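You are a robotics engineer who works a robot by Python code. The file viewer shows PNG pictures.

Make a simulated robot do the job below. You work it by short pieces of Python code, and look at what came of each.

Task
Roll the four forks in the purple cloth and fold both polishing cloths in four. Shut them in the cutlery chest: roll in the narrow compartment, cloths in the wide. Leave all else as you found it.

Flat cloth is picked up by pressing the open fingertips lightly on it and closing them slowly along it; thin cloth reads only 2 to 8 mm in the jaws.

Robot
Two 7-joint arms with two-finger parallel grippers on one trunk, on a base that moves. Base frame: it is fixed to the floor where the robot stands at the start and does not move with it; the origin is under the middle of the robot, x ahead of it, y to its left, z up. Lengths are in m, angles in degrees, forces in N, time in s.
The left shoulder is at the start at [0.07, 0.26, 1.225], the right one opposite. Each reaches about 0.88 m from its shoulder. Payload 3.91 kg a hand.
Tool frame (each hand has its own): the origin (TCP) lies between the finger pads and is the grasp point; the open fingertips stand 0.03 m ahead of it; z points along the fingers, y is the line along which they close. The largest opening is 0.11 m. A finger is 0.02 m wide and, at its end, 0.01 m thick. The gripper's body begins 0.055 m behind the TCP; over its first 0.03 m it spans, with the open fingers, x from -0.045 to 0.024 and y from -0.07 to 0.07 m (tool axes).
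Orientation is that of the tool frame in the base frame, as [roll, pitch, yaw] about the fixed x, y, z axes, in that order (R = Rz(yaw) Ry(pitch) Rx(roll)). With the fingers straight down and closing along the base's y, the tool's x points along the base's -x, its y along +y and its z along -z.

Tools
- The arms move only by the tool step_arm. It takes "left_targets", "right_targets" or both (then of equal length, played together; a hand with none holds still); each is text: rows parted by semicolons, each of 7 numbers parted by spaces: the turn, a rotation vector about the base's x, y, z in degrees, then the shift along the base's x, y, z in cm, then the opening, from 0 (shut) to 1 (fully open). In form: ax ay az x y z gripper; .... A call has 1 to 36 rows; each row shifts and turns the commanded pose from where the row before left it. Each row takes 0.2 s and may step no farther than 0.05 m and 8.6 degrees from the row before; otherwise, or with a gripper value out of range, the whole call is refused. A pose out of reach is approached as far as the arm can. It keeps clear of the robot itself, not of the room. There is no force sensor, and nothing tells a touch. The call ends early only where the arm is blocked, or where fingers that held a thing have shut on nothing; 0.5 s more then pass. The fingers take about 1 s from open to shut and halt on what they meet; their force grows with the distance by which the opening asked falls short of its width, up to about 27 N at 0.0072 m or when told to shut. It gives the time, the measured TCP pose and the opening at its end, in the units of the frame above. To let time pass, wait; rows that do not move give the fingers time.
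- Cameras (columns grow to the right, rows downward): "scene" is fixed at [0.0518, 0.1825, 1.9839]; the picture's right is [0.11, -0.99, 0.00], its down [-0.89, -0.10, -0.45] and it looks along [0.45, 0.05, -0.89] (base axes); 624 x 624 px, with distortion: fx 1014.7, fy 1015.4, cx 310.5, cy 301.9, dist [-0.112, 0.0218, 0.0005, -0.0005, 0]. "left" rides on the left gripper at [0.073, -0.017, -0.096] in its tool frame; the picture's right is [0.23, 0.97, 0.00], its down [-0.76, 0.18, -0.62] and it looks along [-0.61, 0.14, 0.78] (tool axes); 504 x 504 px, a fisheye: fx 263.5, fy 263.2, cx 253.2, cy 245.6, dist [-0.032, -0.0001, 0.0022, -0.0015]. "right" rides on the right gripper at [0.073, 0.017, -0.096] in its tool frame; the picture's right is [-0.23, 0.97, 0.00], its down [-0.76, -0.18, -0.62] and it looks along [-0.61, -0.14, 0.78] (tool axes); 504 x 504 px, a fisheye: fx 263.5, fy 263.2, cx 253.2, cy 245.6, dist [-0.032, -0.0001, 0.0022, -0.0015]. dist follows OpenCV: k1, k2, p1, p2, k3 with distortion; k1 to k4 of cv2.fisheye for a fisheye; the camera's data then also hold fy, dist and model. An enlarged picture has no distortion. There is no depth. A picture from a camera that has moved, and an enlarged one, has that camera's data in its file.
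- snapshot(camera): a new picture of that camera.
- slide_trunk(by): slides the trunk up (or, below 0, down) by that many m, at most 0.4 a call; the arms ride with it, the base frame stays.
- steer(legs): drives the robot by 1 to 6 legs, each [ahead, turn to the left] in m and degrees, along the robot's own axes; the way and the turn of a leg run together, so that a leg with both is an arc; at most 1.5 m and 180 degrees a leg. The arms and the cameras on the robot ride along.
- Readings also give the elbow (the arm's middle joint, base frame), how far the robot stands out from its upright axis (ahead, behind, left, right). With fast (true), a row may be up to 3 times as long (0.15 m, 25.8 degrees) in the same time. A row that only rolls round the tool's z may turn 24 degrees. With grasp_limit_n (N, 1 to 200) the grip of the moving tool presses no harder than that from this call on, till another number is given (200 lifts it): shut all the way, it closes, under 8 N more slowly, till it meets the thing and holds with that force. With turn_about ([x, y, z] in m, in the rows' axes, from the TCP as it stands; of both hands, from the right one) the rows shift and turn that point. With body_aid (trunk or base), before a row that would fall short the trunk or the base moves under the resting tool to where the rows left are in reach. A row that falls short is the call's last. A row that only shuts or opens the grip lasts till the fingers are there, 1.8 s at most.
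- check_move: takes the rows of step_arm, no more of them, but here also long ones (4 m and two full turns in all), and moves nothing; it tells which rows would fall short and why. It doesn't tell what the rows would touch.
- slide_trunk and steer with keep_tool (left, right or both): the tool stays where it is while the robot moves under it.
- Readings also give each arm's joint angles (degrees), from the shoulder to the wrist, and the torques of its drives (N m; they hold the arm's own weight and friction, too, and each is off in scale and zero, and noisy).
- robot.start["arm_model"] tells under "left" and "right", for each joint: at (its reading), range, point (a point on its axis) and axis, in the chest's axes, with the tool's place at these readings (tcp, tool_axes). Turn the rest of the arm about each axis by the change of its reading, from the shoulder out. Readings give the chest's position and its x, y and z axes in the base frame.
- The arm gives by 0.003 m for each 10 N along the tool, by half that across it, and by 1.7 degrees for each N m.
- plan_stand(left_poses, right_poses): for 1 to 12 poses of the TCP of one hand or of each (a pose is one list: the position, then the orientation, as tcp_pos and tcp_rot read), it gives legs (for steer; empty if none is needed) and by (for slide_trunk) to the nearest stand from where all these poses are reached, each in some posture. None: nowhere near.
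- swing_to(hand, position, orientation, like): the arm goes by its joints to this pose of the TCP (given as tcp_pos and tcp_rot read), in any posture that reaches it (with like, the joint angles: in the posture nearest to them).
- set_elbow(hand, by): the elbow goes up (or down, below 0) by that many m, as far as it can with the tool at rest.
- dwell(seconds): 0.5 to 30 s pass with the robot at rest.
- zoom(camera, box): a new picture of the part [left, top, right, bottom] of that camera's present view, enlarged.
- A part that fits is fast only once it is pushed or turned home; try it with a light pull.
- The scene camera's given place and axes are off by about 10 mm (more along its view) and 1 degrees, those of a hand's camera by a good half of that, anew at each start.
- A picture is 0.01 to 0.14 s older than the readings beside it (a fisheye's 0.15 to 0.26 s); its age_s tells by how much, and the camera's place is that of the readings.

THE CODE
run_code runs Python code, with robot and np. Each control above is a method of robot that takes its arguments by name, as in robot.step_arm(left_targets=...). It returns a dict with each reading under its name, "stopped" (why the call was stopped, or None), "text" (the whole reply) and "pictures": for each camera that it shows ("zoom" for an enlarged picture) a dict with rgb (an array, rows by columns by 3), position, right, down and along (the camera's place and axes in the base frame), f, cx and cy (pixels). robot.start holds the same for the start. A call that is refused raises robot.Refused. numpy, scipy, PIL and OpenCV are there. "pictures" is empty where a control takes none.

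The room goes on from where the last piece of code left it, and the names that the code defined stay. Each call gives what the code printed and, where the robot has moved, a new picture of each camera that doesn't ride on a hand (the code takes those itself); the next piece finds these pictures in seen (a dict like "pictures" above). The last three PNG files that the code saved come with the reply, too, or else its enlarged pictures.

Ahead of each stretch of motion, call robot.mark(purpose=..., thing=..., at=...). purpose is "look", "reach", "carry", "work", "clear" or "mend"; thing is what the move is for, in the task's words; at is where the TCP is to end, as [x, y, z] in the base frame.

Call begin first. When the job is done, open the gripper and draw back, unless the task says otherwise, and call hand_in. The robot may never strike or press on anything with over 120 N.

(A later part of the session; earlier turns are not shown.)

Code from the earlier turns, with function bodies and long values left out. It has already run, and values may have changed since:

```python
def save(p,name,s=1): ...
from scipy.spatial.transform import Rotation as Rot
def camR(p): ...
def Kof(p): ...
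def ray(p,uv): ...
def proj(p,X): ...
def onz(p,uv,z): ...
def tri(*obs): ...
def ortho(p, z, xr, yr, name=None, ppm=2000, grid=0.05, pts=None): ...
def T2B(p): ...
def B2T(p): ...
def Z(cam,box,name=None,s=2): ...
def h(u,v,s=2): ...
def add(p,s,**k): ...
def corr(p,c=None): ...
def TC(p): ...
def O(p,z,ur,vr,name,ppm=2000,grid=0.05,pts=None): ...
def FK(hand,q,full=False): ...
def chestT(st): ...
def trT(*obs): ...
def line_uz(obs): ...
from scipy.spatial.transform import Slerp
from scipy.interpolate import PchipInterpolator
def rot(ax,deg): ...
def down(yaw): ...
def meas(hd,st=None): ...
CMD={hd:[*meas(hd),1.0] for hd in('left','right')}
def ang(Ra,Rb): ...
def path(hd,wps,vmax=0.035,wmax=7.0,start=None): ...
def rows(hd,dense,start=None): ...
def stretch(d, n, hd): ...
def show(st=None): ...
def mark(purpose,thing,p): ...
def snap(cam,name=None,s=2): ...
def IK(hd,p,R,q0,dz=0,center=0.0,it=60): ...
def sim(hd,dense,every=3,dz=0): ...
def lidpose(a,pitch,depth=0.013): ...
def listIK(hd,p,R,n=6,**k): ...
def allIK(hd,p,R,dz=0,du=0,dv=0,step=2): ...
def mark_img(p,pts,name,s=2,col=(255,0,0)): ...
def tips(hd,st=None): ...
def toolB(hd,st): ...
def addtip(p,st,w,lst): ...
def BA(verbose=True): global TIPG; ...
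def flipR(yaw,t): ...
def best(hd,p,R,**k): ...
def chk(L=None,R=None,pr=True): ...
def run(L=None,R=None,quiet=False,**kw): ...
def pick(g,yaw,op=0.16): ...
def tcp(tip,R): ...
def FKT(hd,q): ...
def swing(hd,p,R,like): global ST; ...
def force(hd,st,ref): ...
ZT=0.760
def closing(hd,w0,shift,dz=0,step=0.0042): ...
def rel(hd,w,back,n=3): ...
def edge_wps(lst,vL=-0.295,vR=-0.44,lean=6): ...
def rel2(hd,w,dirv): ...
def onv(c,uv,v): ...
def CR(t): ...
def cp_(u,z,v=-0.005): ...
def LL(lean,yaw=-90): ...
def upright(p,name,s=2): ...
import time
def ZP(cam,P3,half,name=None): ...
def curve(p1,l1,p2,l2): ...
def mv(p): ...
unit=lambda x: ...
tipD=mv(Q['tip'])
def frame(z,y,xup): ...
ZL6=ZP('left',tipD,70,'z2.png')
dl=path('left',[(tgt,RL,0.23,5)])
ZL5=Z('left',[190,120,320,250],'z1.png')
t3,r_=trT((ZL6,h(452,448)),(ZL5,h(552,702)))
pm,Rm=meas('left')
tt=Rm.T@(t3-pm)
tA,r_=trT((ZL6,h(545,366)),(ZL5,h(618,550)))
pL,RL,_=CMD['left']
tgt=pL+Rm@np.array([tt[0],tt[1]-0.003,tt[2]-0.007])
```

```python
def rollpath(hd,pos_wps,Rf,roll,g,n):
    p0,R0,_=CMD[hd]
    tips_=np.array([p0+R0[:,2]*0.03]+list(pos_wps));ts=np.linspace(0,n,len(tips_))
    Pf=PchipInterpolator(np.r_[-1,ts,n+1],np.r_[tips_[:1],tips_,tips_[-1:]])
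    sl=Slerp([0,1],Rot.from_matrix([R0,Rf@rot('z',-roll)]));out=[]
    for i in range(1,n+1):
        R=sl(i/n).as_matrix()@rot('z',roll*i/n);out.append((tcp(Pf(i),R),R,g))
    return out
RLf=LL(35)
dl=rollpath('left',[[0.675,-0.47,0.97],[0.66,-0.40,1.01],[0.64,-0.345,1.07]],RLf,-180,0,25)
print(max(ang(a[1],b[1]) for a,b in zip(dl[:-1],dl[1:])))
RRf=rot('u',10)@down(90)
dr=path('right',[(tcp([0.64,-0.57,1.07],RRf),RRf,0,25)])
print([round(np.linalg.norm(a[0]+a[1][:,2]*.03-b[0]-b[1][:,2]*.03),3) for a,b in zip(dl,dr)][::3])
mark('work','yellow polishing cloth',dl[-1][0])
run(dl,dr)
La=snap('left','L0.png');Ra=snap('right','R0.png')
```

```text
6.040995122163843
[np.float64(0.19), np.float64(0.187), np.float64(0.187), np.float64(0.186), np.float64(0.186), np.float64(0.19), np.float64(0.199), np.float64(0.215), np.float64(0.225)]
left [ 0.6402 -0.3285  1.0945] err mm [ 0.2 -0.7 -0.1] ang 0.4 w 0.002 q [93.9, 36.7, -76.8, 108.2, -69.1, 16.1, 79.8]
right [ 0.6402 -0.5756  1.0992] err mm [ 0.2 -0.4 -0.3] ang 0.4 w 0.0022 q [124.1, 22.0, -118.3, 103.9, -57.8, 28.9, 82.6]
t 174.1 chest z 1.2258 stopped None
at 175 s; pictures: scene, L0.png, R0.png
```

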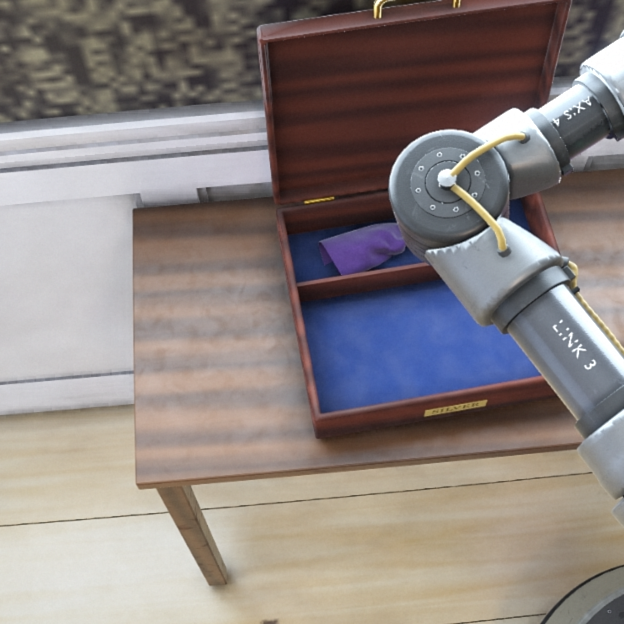

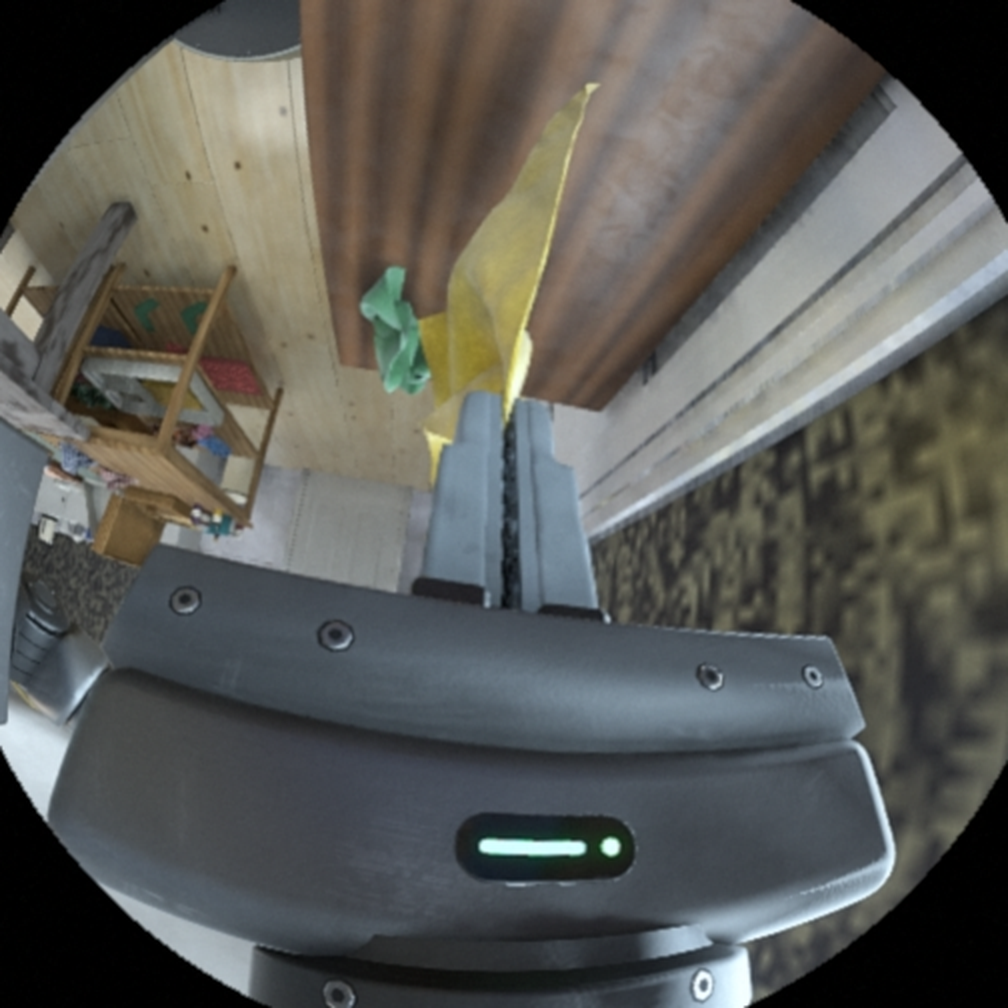

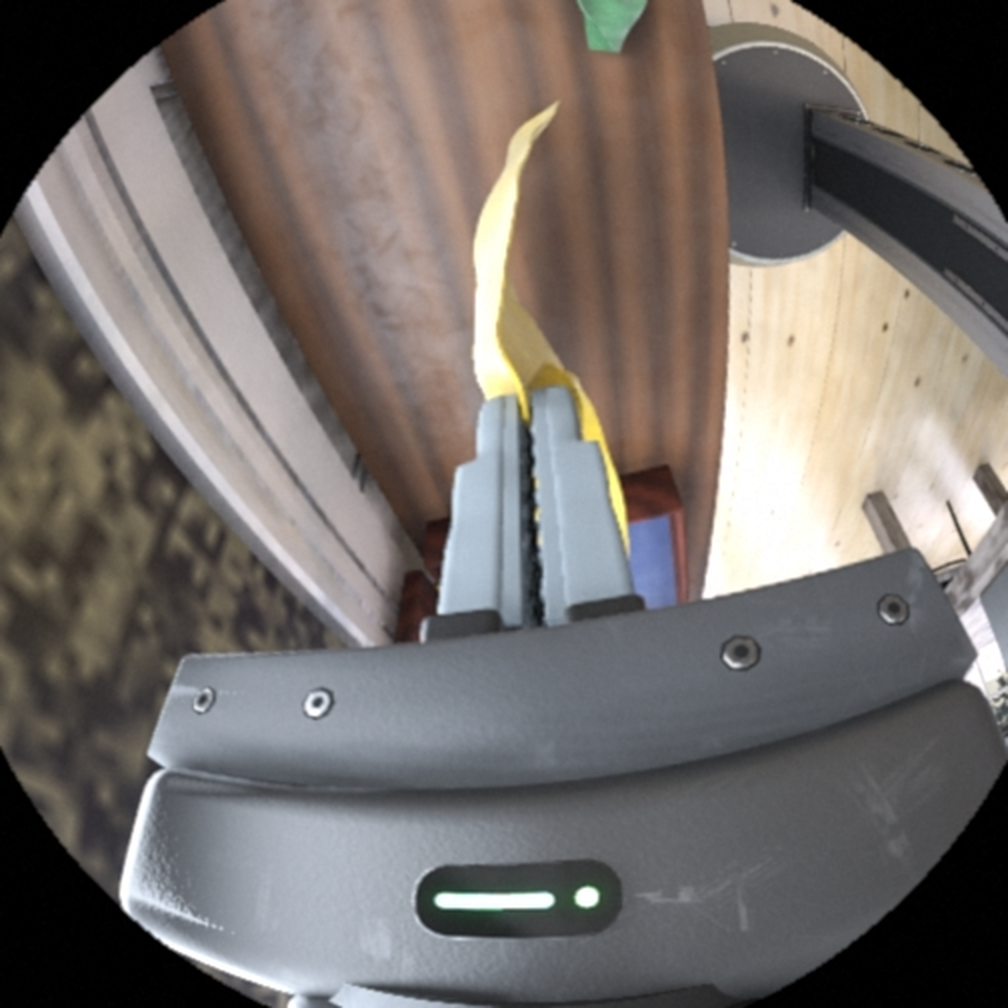

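```python
ZL=Z('left',[170,30,330,260],'z1.png');ZR=Z('right',[200,40,340,290],'z2.png')
print('A',trT((La,h(418,320)),(Ra,h(560,100))))
print('C ray',ray(TC(La),h(598,85)),TC(La)['position'])
```

```text
A (array([ 0.5883, -0.6309,  0.8447]), array([0.0053, 0.0053]))
C ray [ 0.13988608 -0.43036774 -0.89174856] [ 0.62279073 -0.20865476  1.13265511]
at 175 s; pictures: z1.png, z2.png
```

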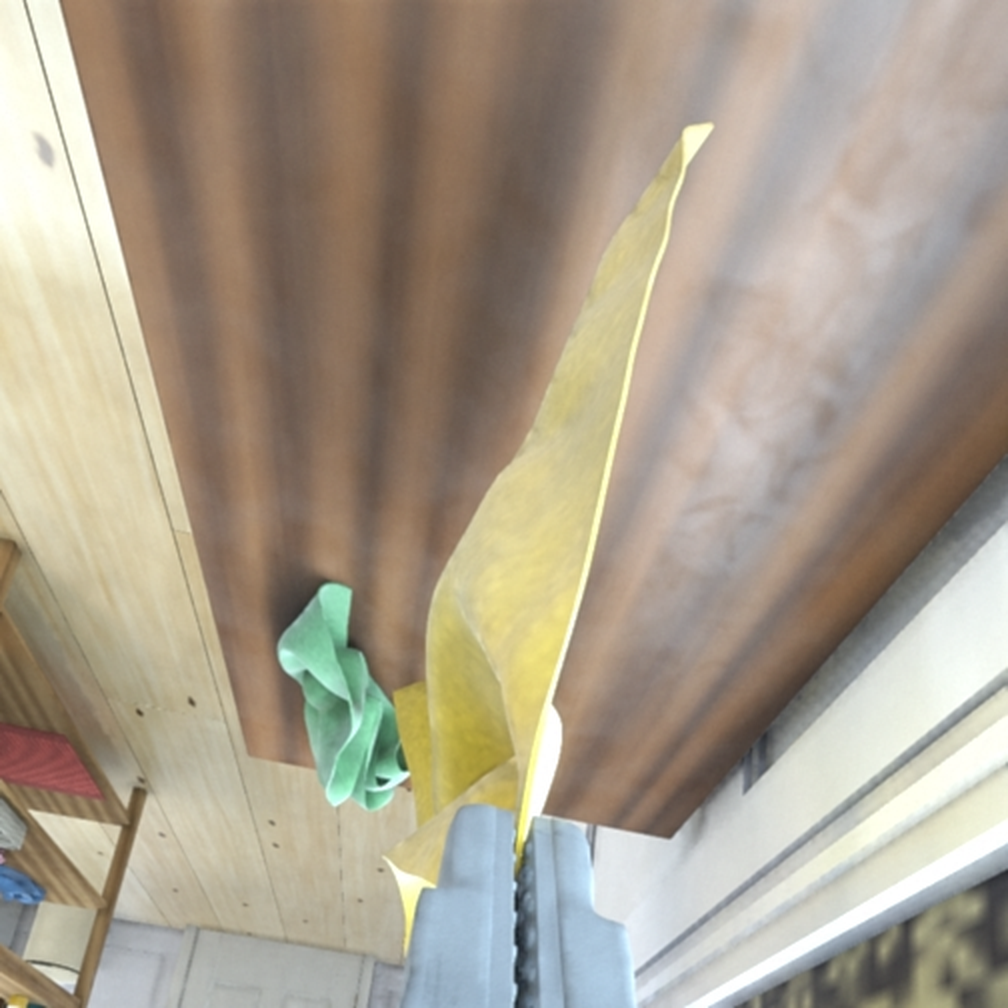

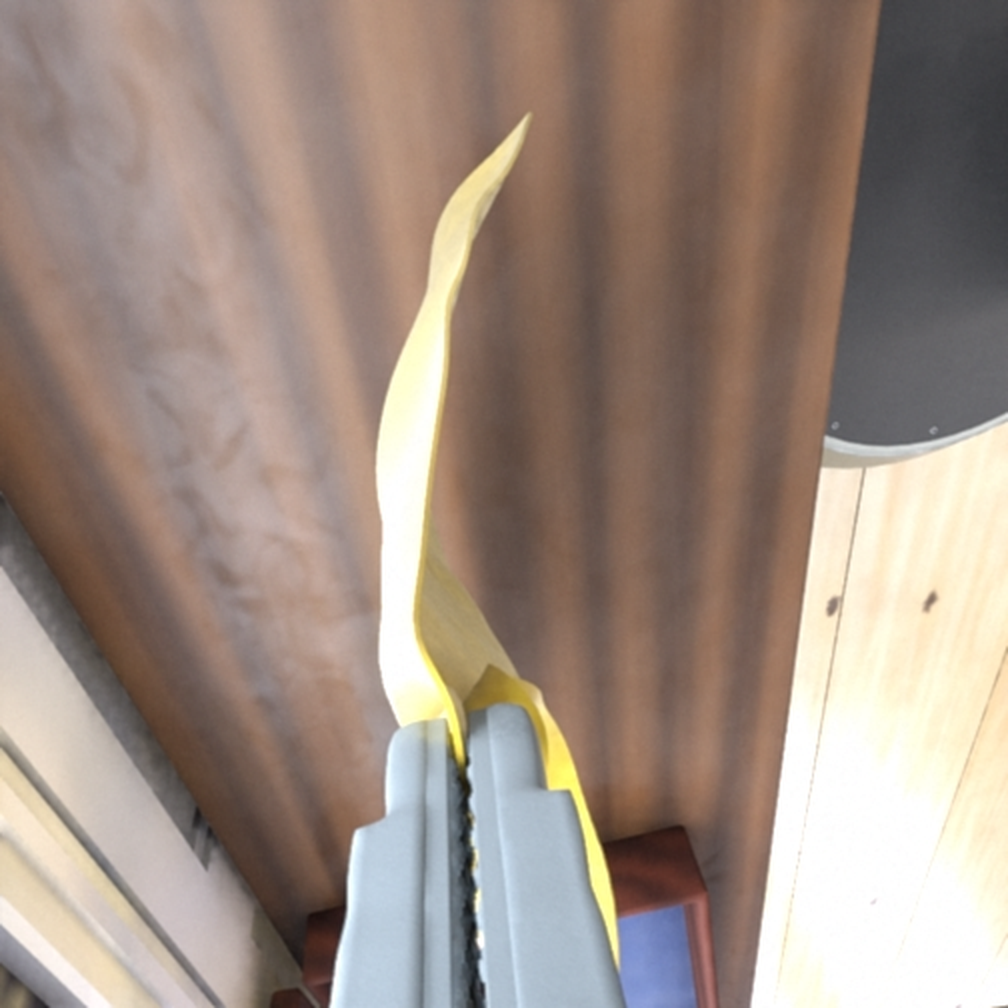

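```python
def two(lst,leanL=22,leanR=35,vL=-0.362,vR=-0.600,dzR=-0.02,g=0):
    L=[];R=[]
    for u,z,t,n in lst:
        RL=rot('v',-t)@LL(leanL);RR=rot('v',-t)@rot('u',leanR)@down(90)
        L.append((tcp([u,vL,ZT+z],RL),RL,g,n));R.append((tcp([u,vR,ZT+z+dzR],RR),RR,g,n))
    return path('left',L),path('right',R)
dl,dr=two([(0.745,0.285,4,5),(0.775,0.262,6,3),(0.755,0.240,8,2),(0.70,0.222,10,3),(0.63,0.20,14,3),(0.585,0.175,16,3)])
mark('work','yellow polishing cloth',dl[-1][0])
run(dl,dr)
La=snap('left','L0.png');Ra=snap('right','R0.png')
```

```text
left [ 0.5765 -0.3515  0.9611] err mm [-0.8 -0.7 -0.6] ang 0.3 w 0.002 q [90.0, 28.6, -95.8, 128.3, -65.1, -22.3, 92.9]
right [ 0.5778 -0.6172  0.9385] err mm [-0.5  0.  -0.1] ang 0.3 w 0.0022 q [98.2, 50.5, -121.9, 125.2, -27.4, -8.5, 58.3]
t 179.0 chest z 1.2265 stopped None
at 179 s; pictures: scene, L0.png, R0.png
```

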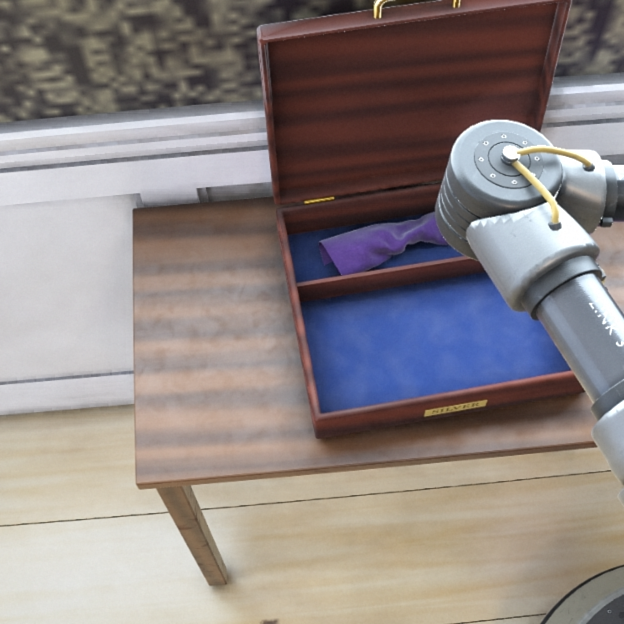

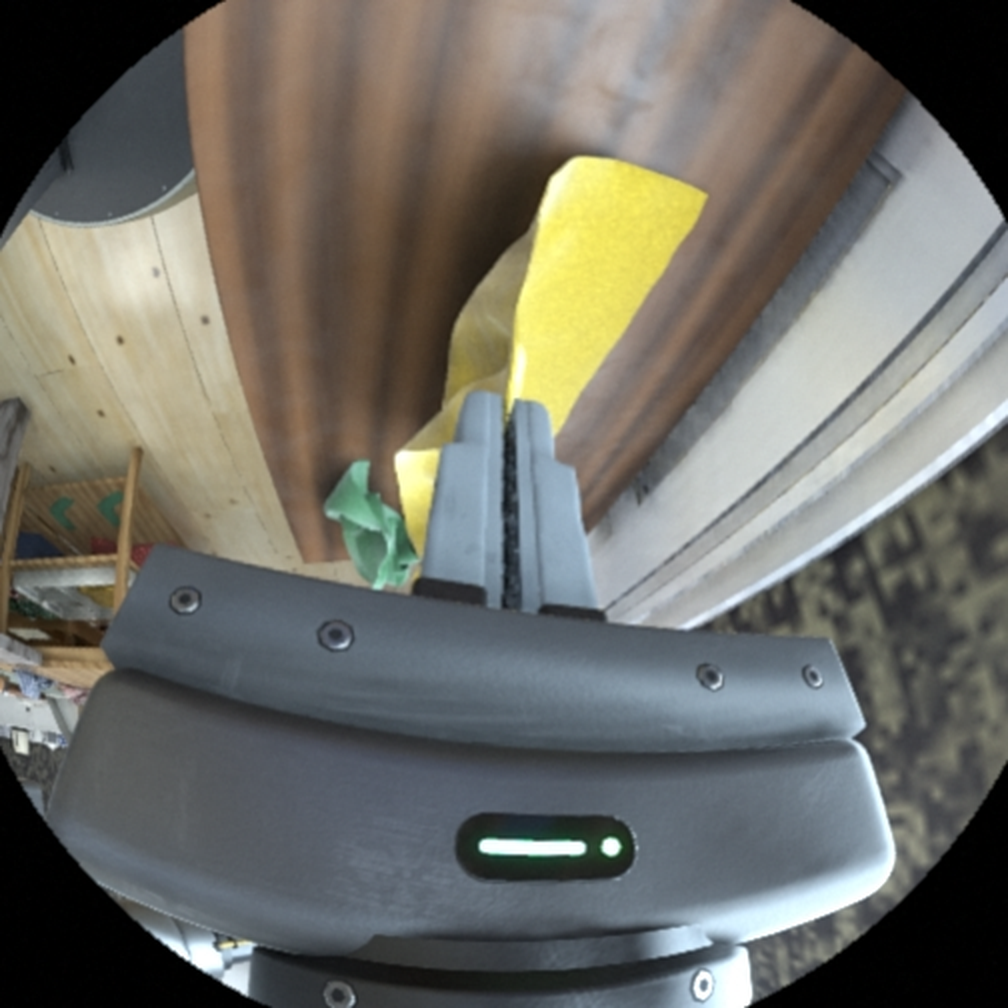

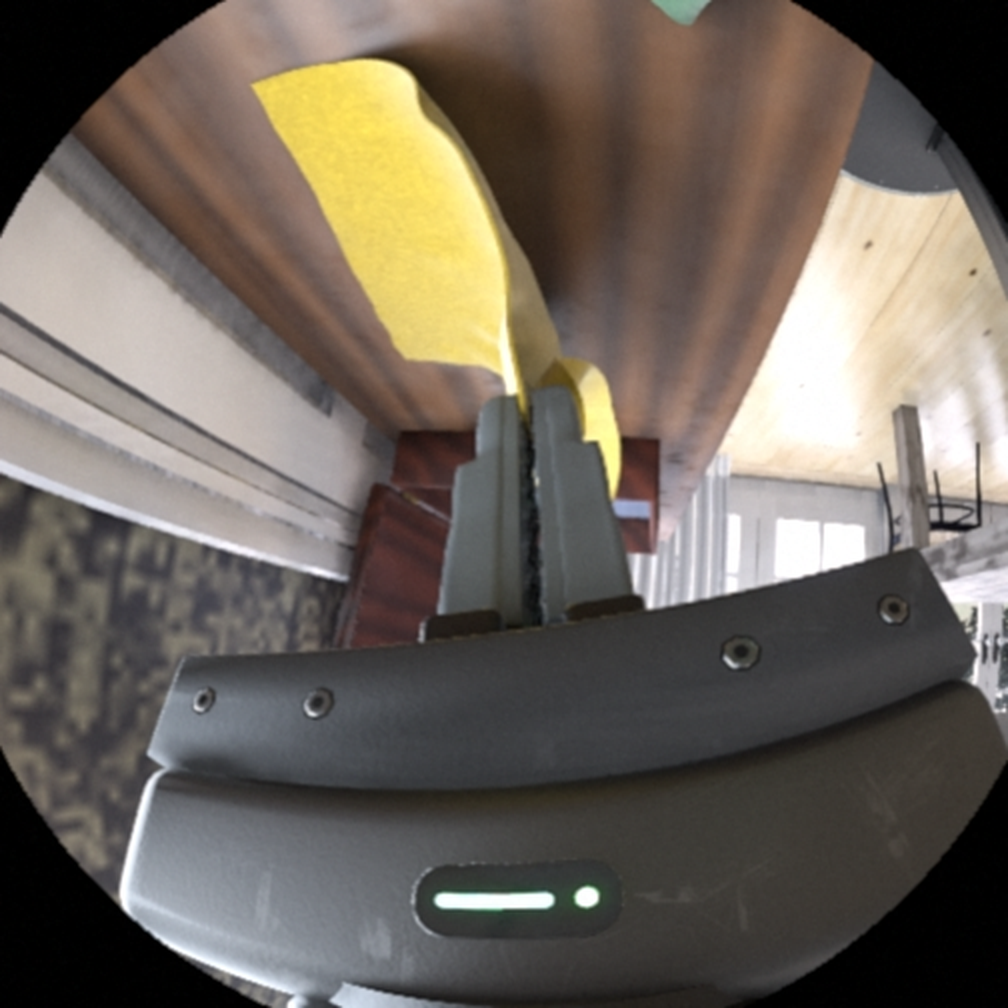

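```python
C_=onz(TC(La),h(708,197),ZT+0.002);A_=onz(TC(Ra),h(251,84),ZT+0.002)
print('C',C_,onz(TC(Ra),h(405,359),ZT+0.002),'A',A_,'len',np.linalg.norm(C_-A_))
O(La,ZT+0.002,(0.46,0.84),(-0.70,-0.28),'o1.png',ppm=2400,grid=0.02)
O(Ra,ZT+0.002,(0.46,0.84),(-0.70,-0.28),'o2.png',ppm=2400,grid=0.02)
```

```text
C [ 0.7525956  -0.36189307  0.762     ] [ 0.75340686 -0.3634043   0.762     ] A [ 0.7288347  -0.65190873  0.762     ] len 0.2909873908581081
at 179 s; pictures: o1.png, o2.png
```

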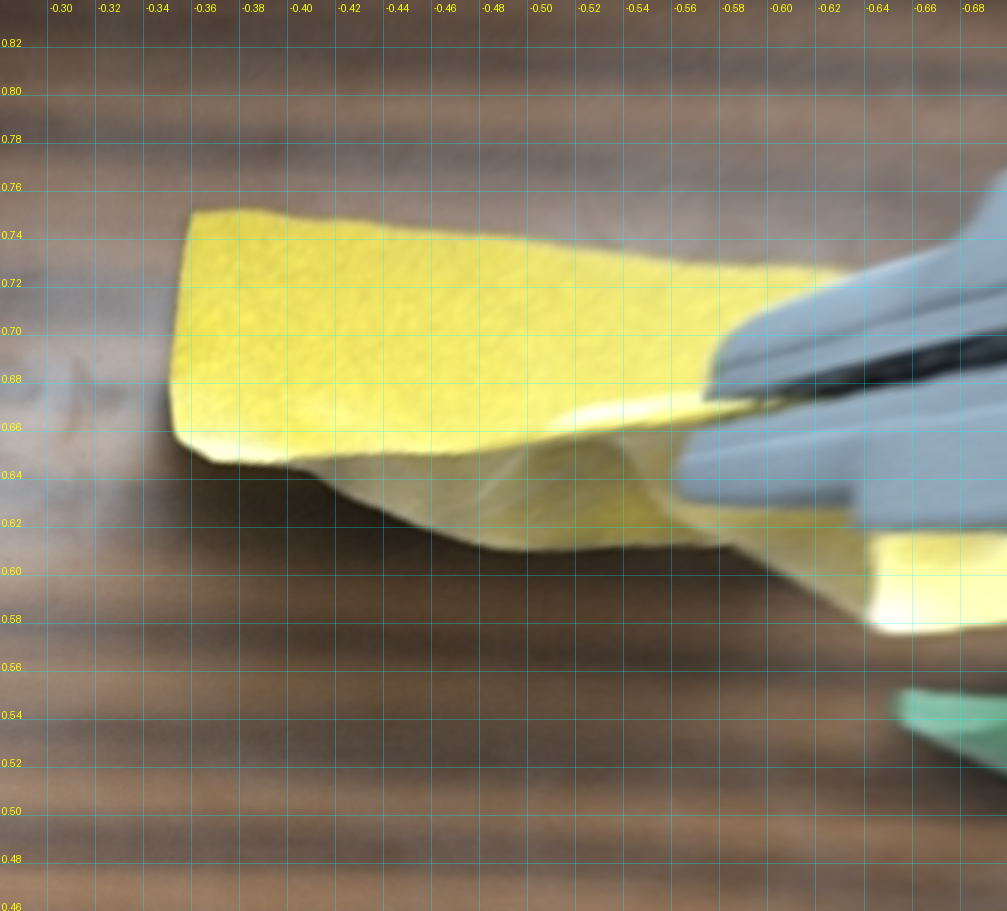

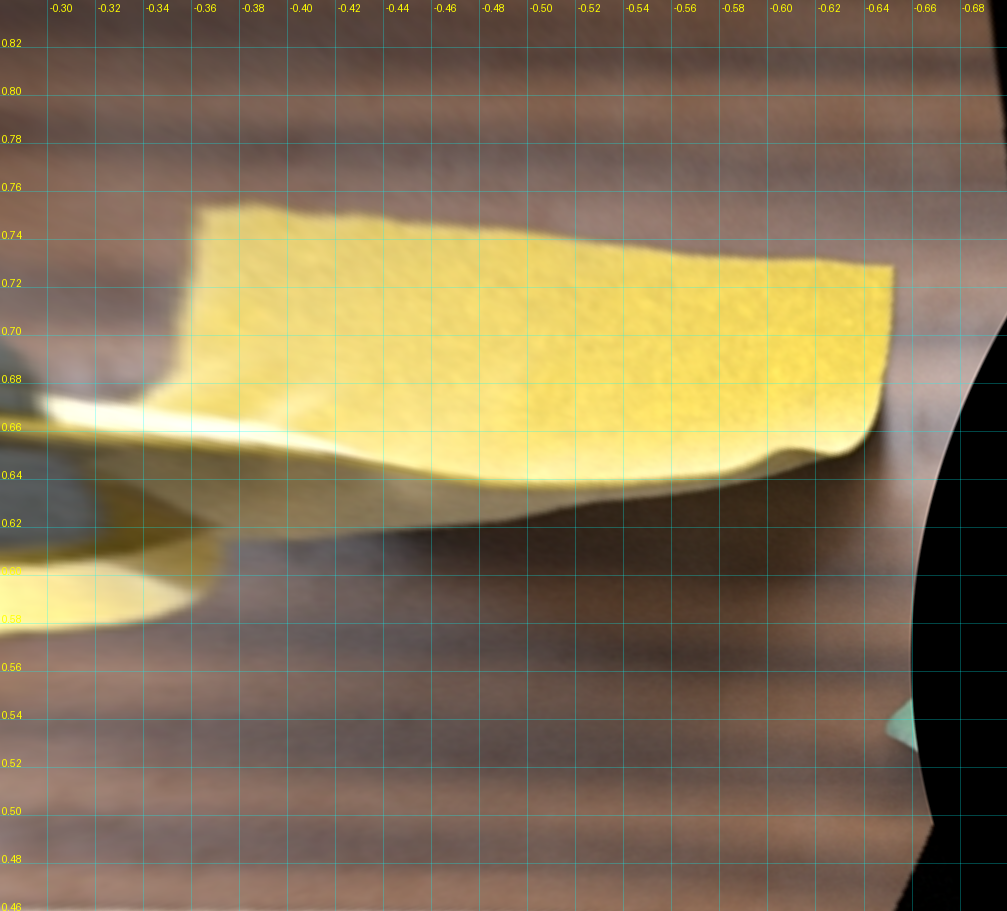

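```python
def two2(lst,leanL=22,leanR=35,yaw=0,g=0):
    L=[];R=[]
    for pl_,pr_,t,n in lst:
        RL=rot('z',yaw)@rot('v',-t)@LL(leanL);RR=rot('z',yaw)@rot('v',-t)@rot('u',leanR)@down(90)
        L.append((tcp(np.array(pl_)+[0,0,ZT],RL),RL,g,n));R.append((tcp(np.array(pr_)+[0,0,ZT],RR),RR,g,n))
    return path('left',L),path('right',R)
dl,dr=two2([([0.590,-0.364,0.138],[0.567,-0.614,0.114],14,3),([0.625,-0.367,0.122],[0.595,-0.621,0.100],10,2),([0.690,-0.373,0.068],[0.652,-0.627,0.055],4,3),([0.725,-0.376,0.032],[0.681,-0.630,0.028],0,3)],yaw=-4.7)
mark('work','yellow polishing cloth',dl[-1][0])
run(dl,dr)
La=snap('left','L0.png');Ra=snap('right','R0.png')
```

```text
left [ 0.7258 -0.3654  0.8192] err mm [-0.1 -0.6 -0.6] ang 0.3 w 0.002 q [78.0, 14.1, -101.2, 64.7, -55.8, 10.1, 48.4]
right [ 0.6795 -0.6469  0.8127] err mm [-0.1  0.3  0.1] ang 0.7 w 0.0022 q [85.0, 36.1, -124.6, 84.2, -23.8, 19.8, 56.9]
t 182.1 chest z 1.2256 stopped None
at 182 s; pictures: scene, L0.png, R0.png
```

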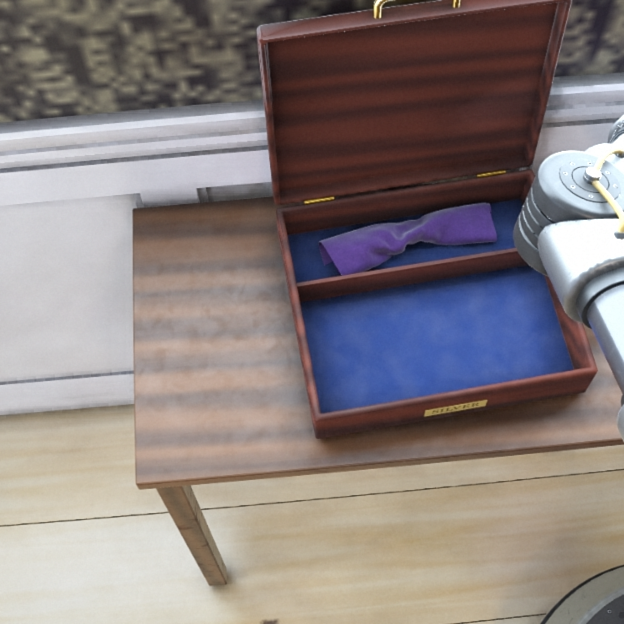

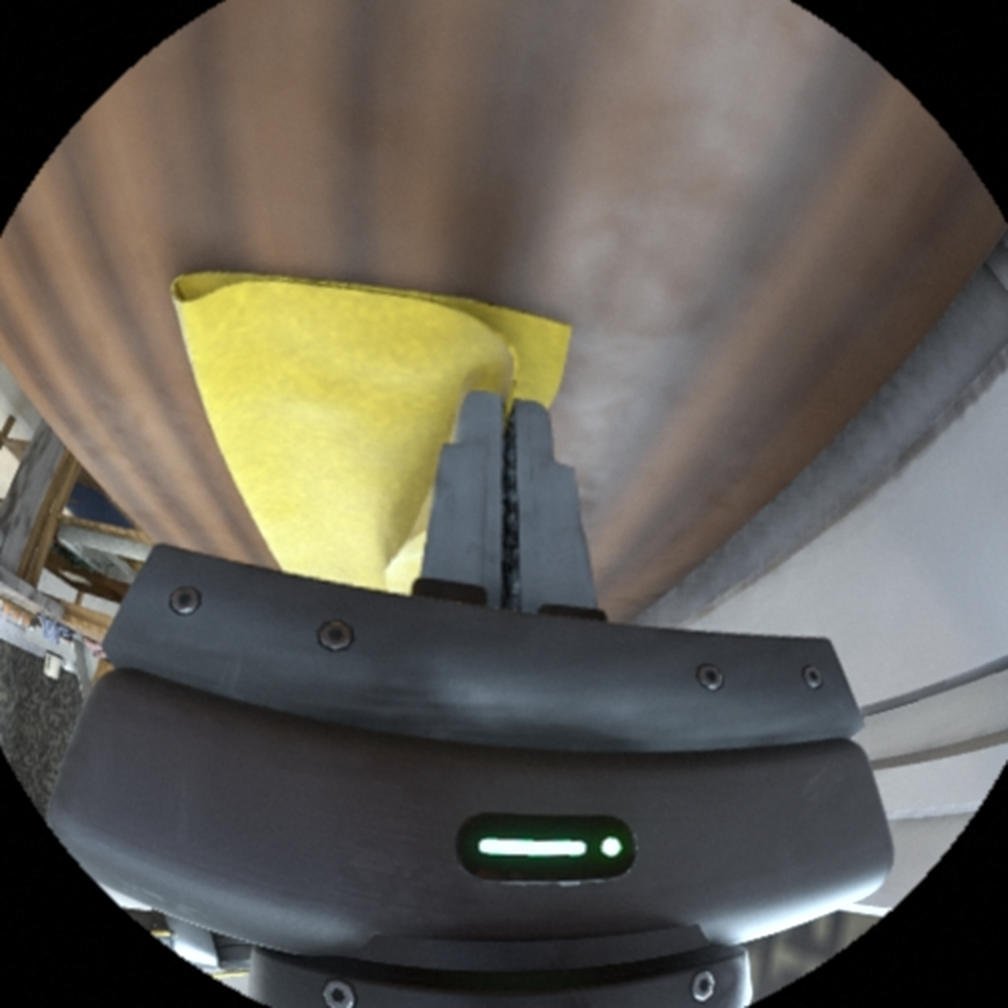

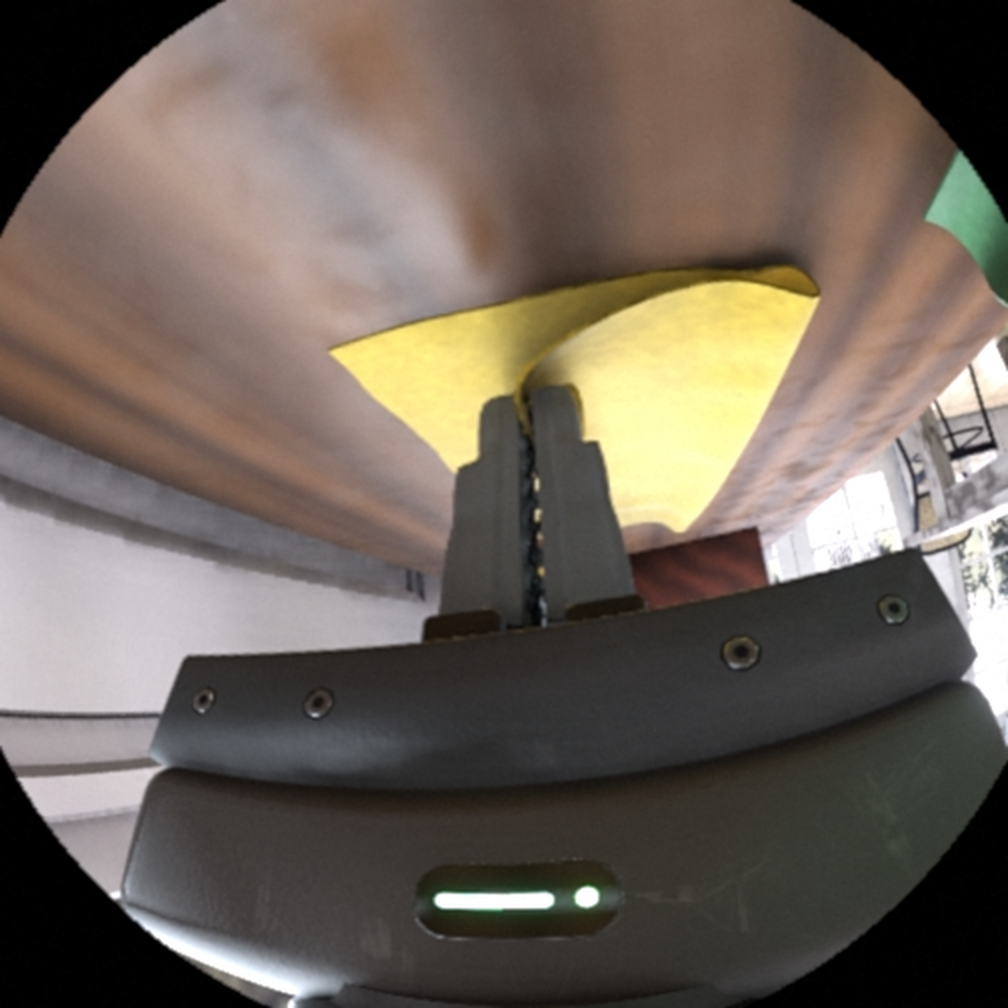

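```python
import inspect
La=snap('left','La.png'); Ra=snap('right','Ra.png')
for hd in ['left','right']:
    print(hd,CMD[hd][0],CMD[hd][2])
```

```text
left [ 0.72592084 -0.36479959  0.81981552] 0.0
right [ 0.67959006 -0.64714943  0.81257456] 0.0
at 182 s; pictures: La.png, Ra.png
```

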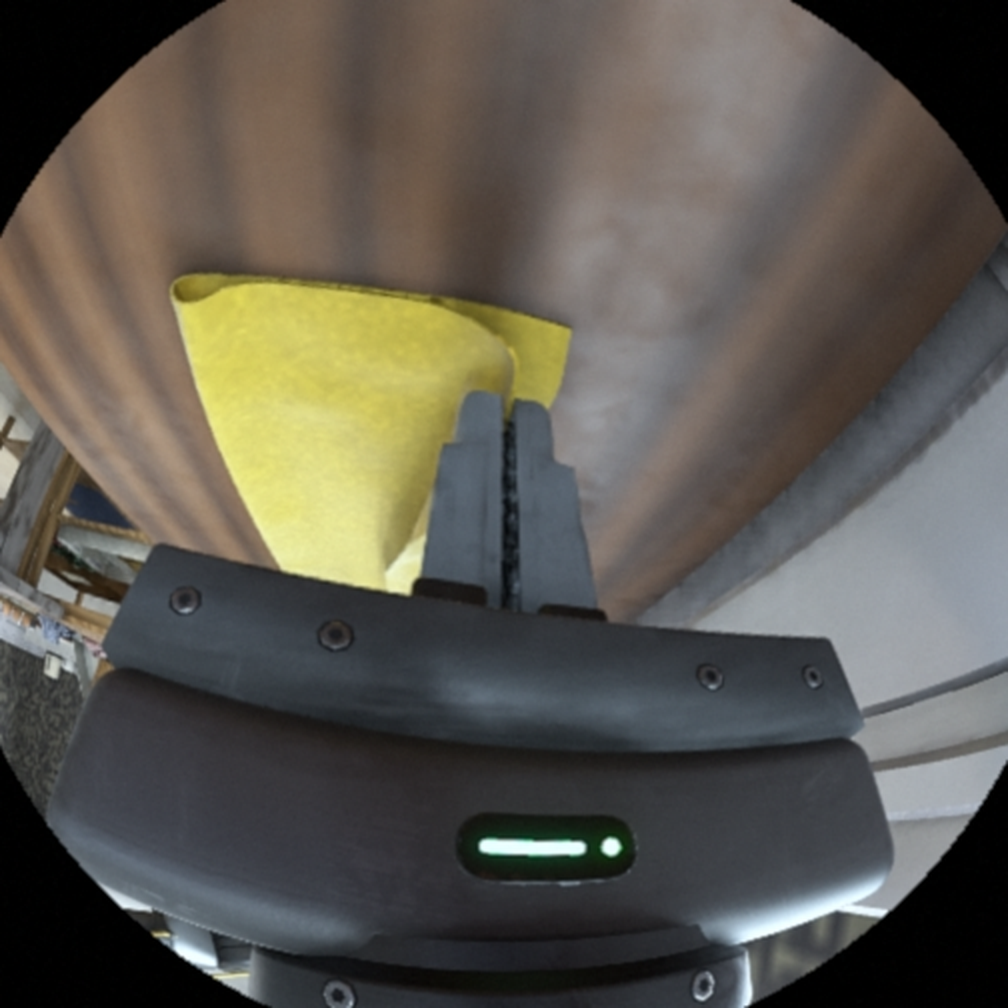

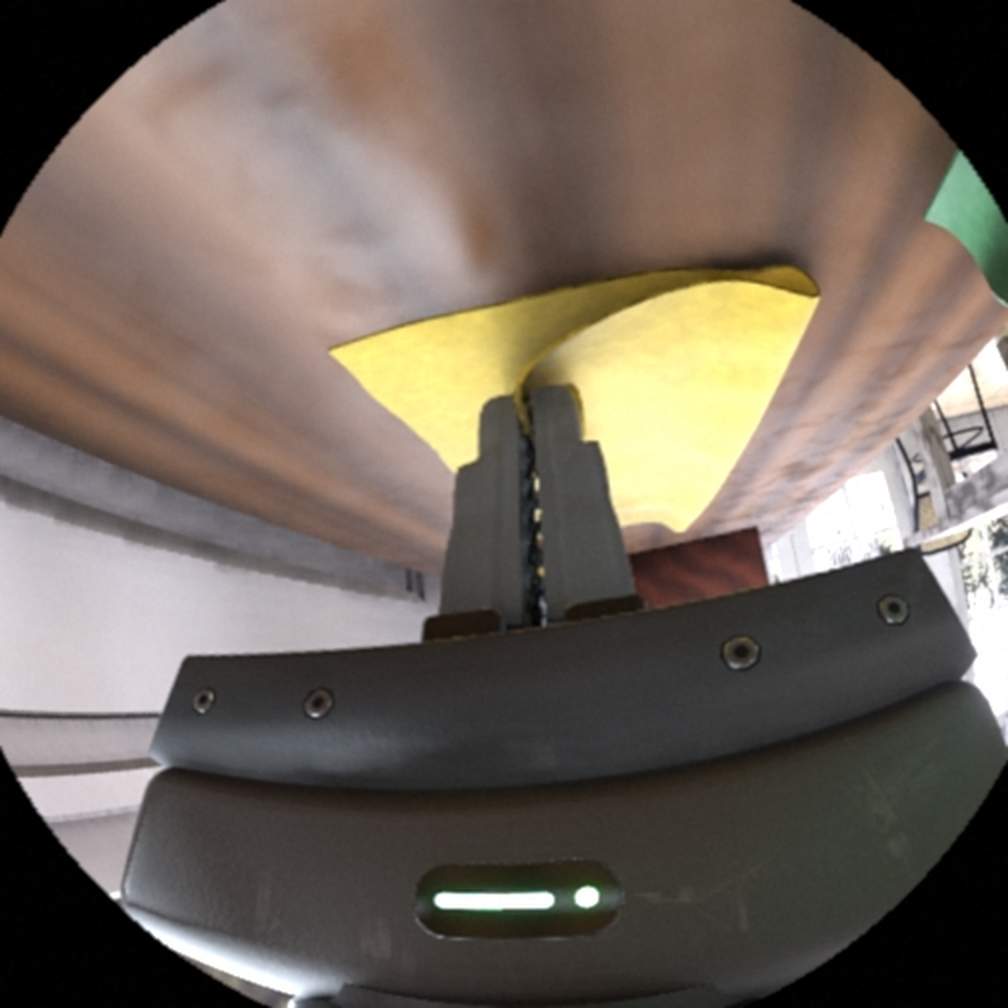

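```python
mark('work','yellow polishing cloth',[0.736,-0.366,ZT+0.038])
L_,R_=two2([([0.736,-0.377,0.011],[0.692,-0.632,0.011],0,3)],yaw=-4.7)
st=run(L_,R_)
La=snap('left','La.png'); Ra=snap('right','Ra.png')
```

```text
left [ 0.7365 -0.3676  0.8013] err mm [-0.4 -1.8  2.5] ang 0.4 w 0.002 q [76.6, 11.4, -102.6, 57.8, -54.4, 12.7, 45.1]
right [ 0.69   -0.6494  0.7957] err mm [-0.6 -0.2  0.1] ang 0.5 w 0.0022 q [82.5, 34.2, -124.4, 78.7, -23.0, 22.6, 55.6]
t 183.3 chest z 1.2257 stopped None
at 183 s; pictures: scene, La.png, Ra.png
```

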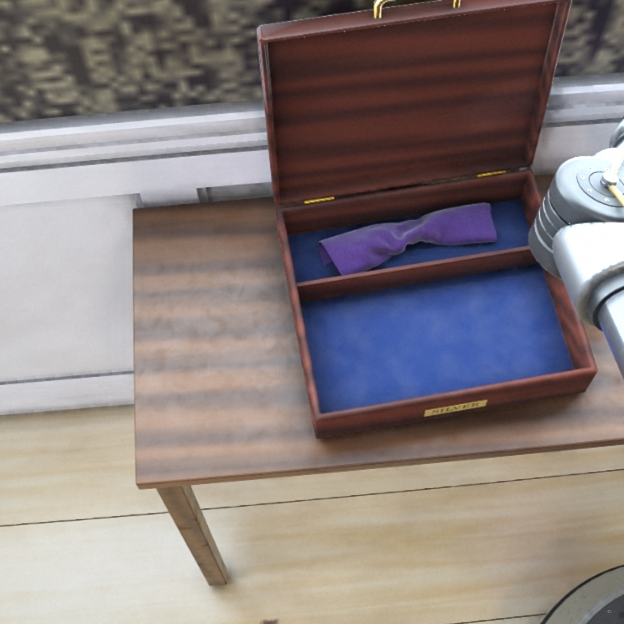

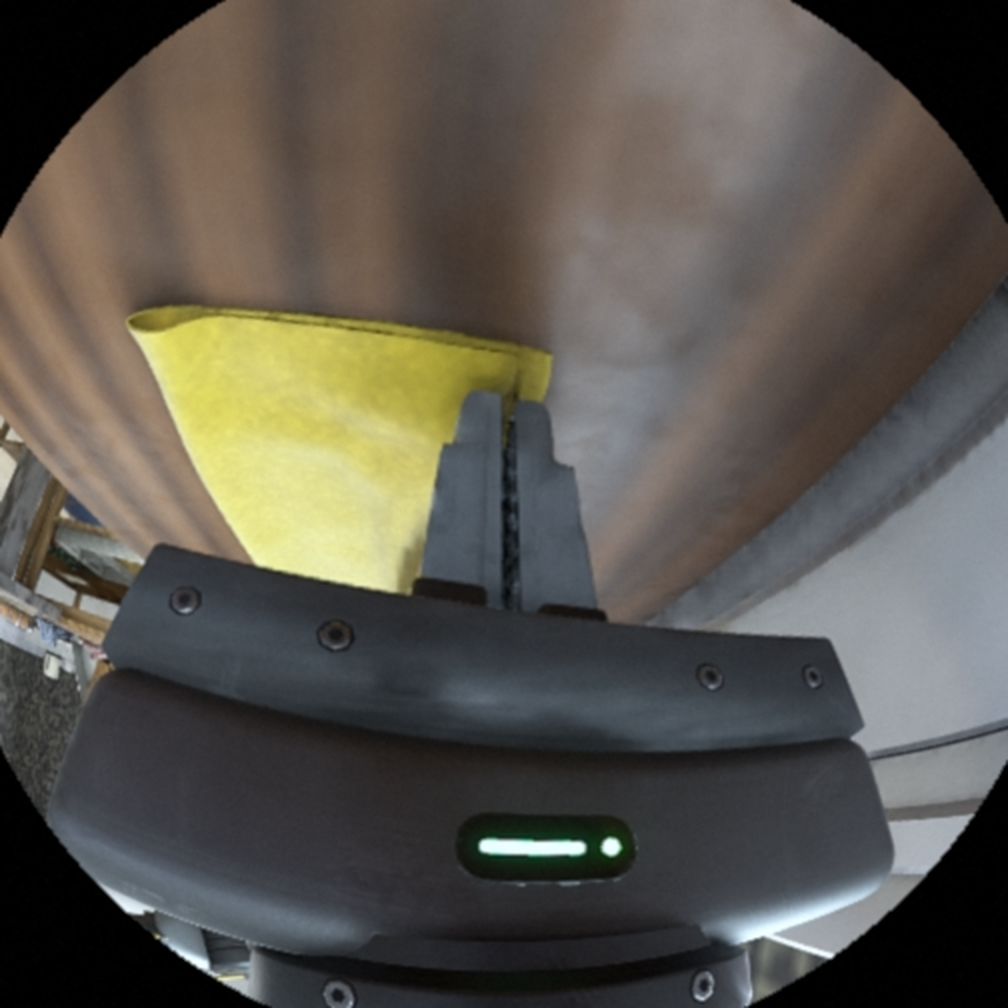

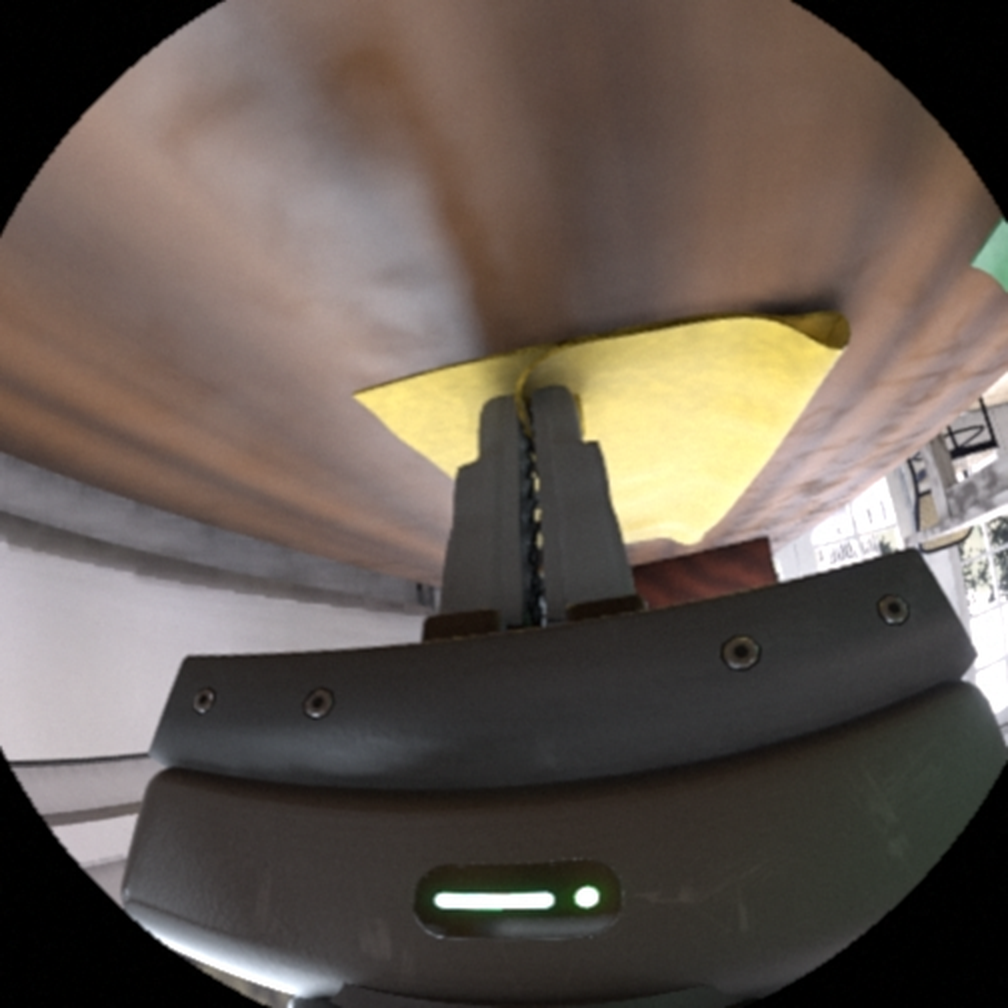

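```python
Z1=Z('right',[160,130,360,280],'Z1.png'); Z2=Z('left',[150,130,330,300],'Z2.png')
for n,p,pts in [('L',La,[(551,353),(128,322),(515,348)]),('R',Ra,[(354,396),(849,335),(555,348)])]:
    print(n,[onz(TC(p),h(*x),ZT+0.002).round(3) for x in pts])
```

```text
L [array([ 0.746, -0.359,  0.762]), array([ 0.61 , -0.358,  0.762]), array([ 0.736, -0.359,  0.762])]
R [array([ 0.734, -0.655,  0.762]), array([ 0.591, -0.63 ,  0.762]), array([ 0.68 , -0.652,  0.762])]
at 183 s; pictures: Z1.png, Z2.png
```

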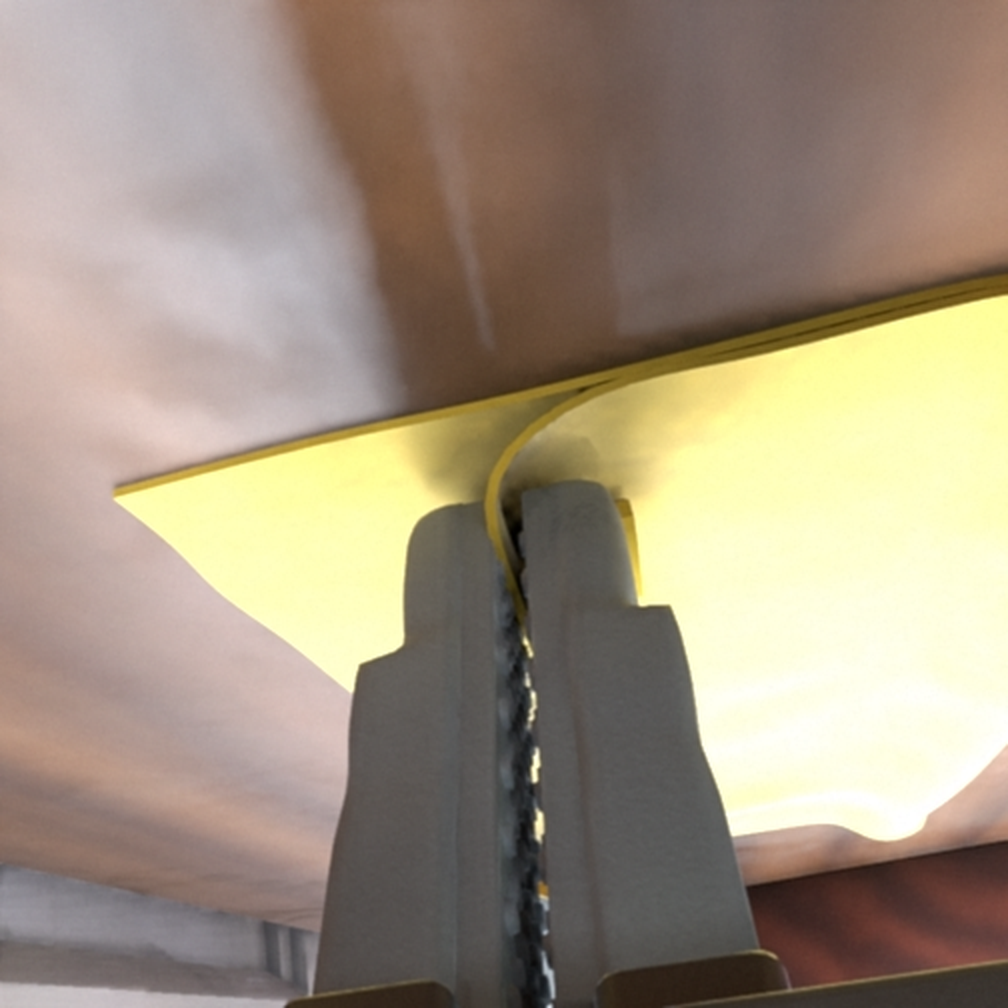

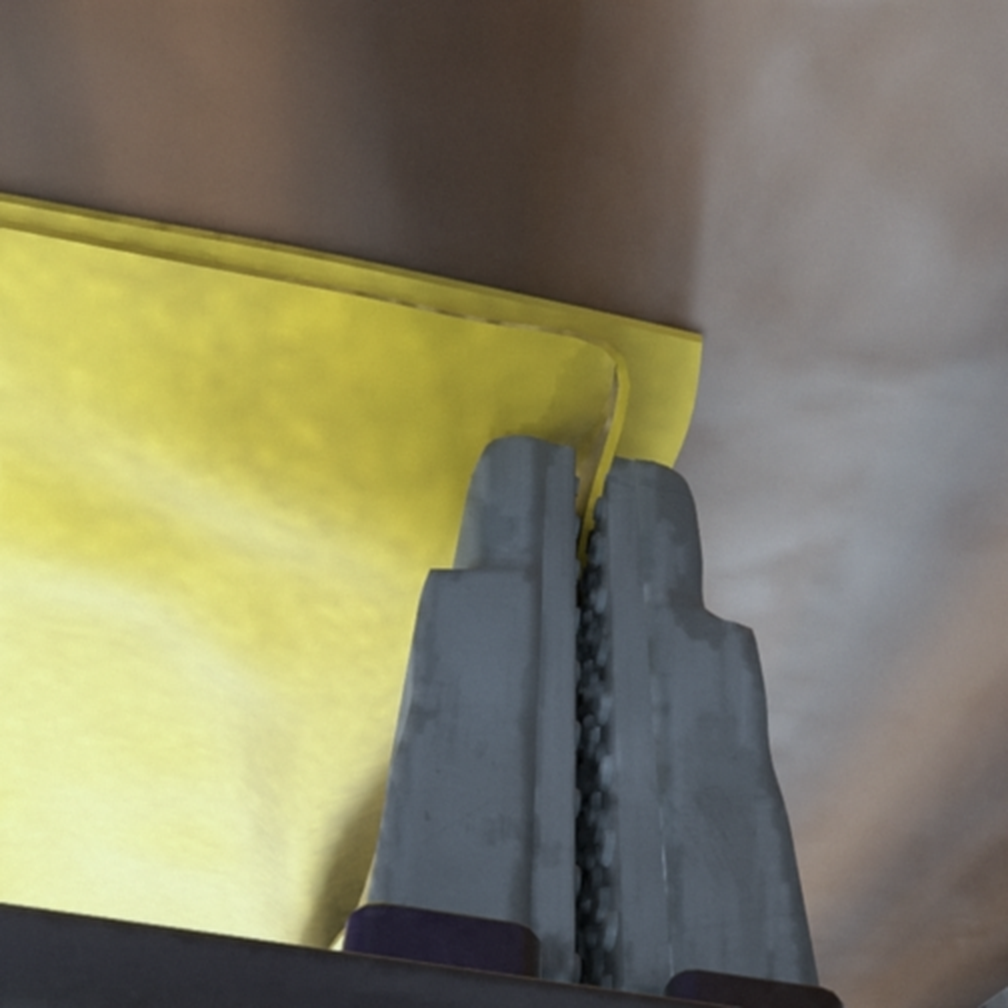

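```python
mark('clear','yellow polishing cloth',[0.745,-0.36,ZT+0.12])
pL,RL,_=CMD['left'];pR,RR,_=CMD['right']
ey=rot('z',-4.7)@np.array([1,0,0.]);ex=rot('z',-4.7)@np.array([0,1,0.])
gL=0.014/0.11
L_=[(pL,RL,gL),(pL+ey*0.003,RL,gL),(pL+ey*0.010,RL,gL),(pL+ey*0.018+[0,0,0.001],RL,gL),(pL+ey*0.025+[0,0,0.004],RL,gL),(pL+ey*0.027+[0,0,0.018],RL,gL)]
R_=[(pR,RR,gL),(pR+ey*0.004+ex*0.002,RR,gL),(pR+ey*0.016+ex*0.005,RR,gL),(pR+ey*0.032+ex*0.007,RR,gL),(pR+ey*0.048+ex*0.007+[0,0,0.003],RR,gL),(pR+ey*0.054+ex*0.005+[0,0,0.016],RR,gL)]
L_+=path('left',[(np.array([0.72,-0.35,ZT+0.12]),LL(15),0.24,3)],start=L_[-1])
R_+=path('right',[(np.array([0.70,-0.66,ZT+0.12]),rot('u',20)@down(90),0.24,3)],start=R_[-1])
st=run(L_,R_)
La=snap('left','La.png'); Ra=snap('right','Ra.png')
```

```text
left [ 0.7194 -0.3509  0.8799] err mm [-0.6 -0.9 -0.1] ang 0.4 w 0.026 q [85.0, 15.7, -100.1, 74.5, -64.5, 5.4, 60.8]
right [ 0.6995 -0.6602  0.8794] err mm [-0.5 -0.2 -0.6] ang 0.3 w 0.0262 q [96.5, 30.6, -125.5, 85.1, -41.6, 19.7, 57.4]
t 190.9 chest z 1.2274 stopped None
at 191 s; pictures: scene, La.png, Ra.png
```

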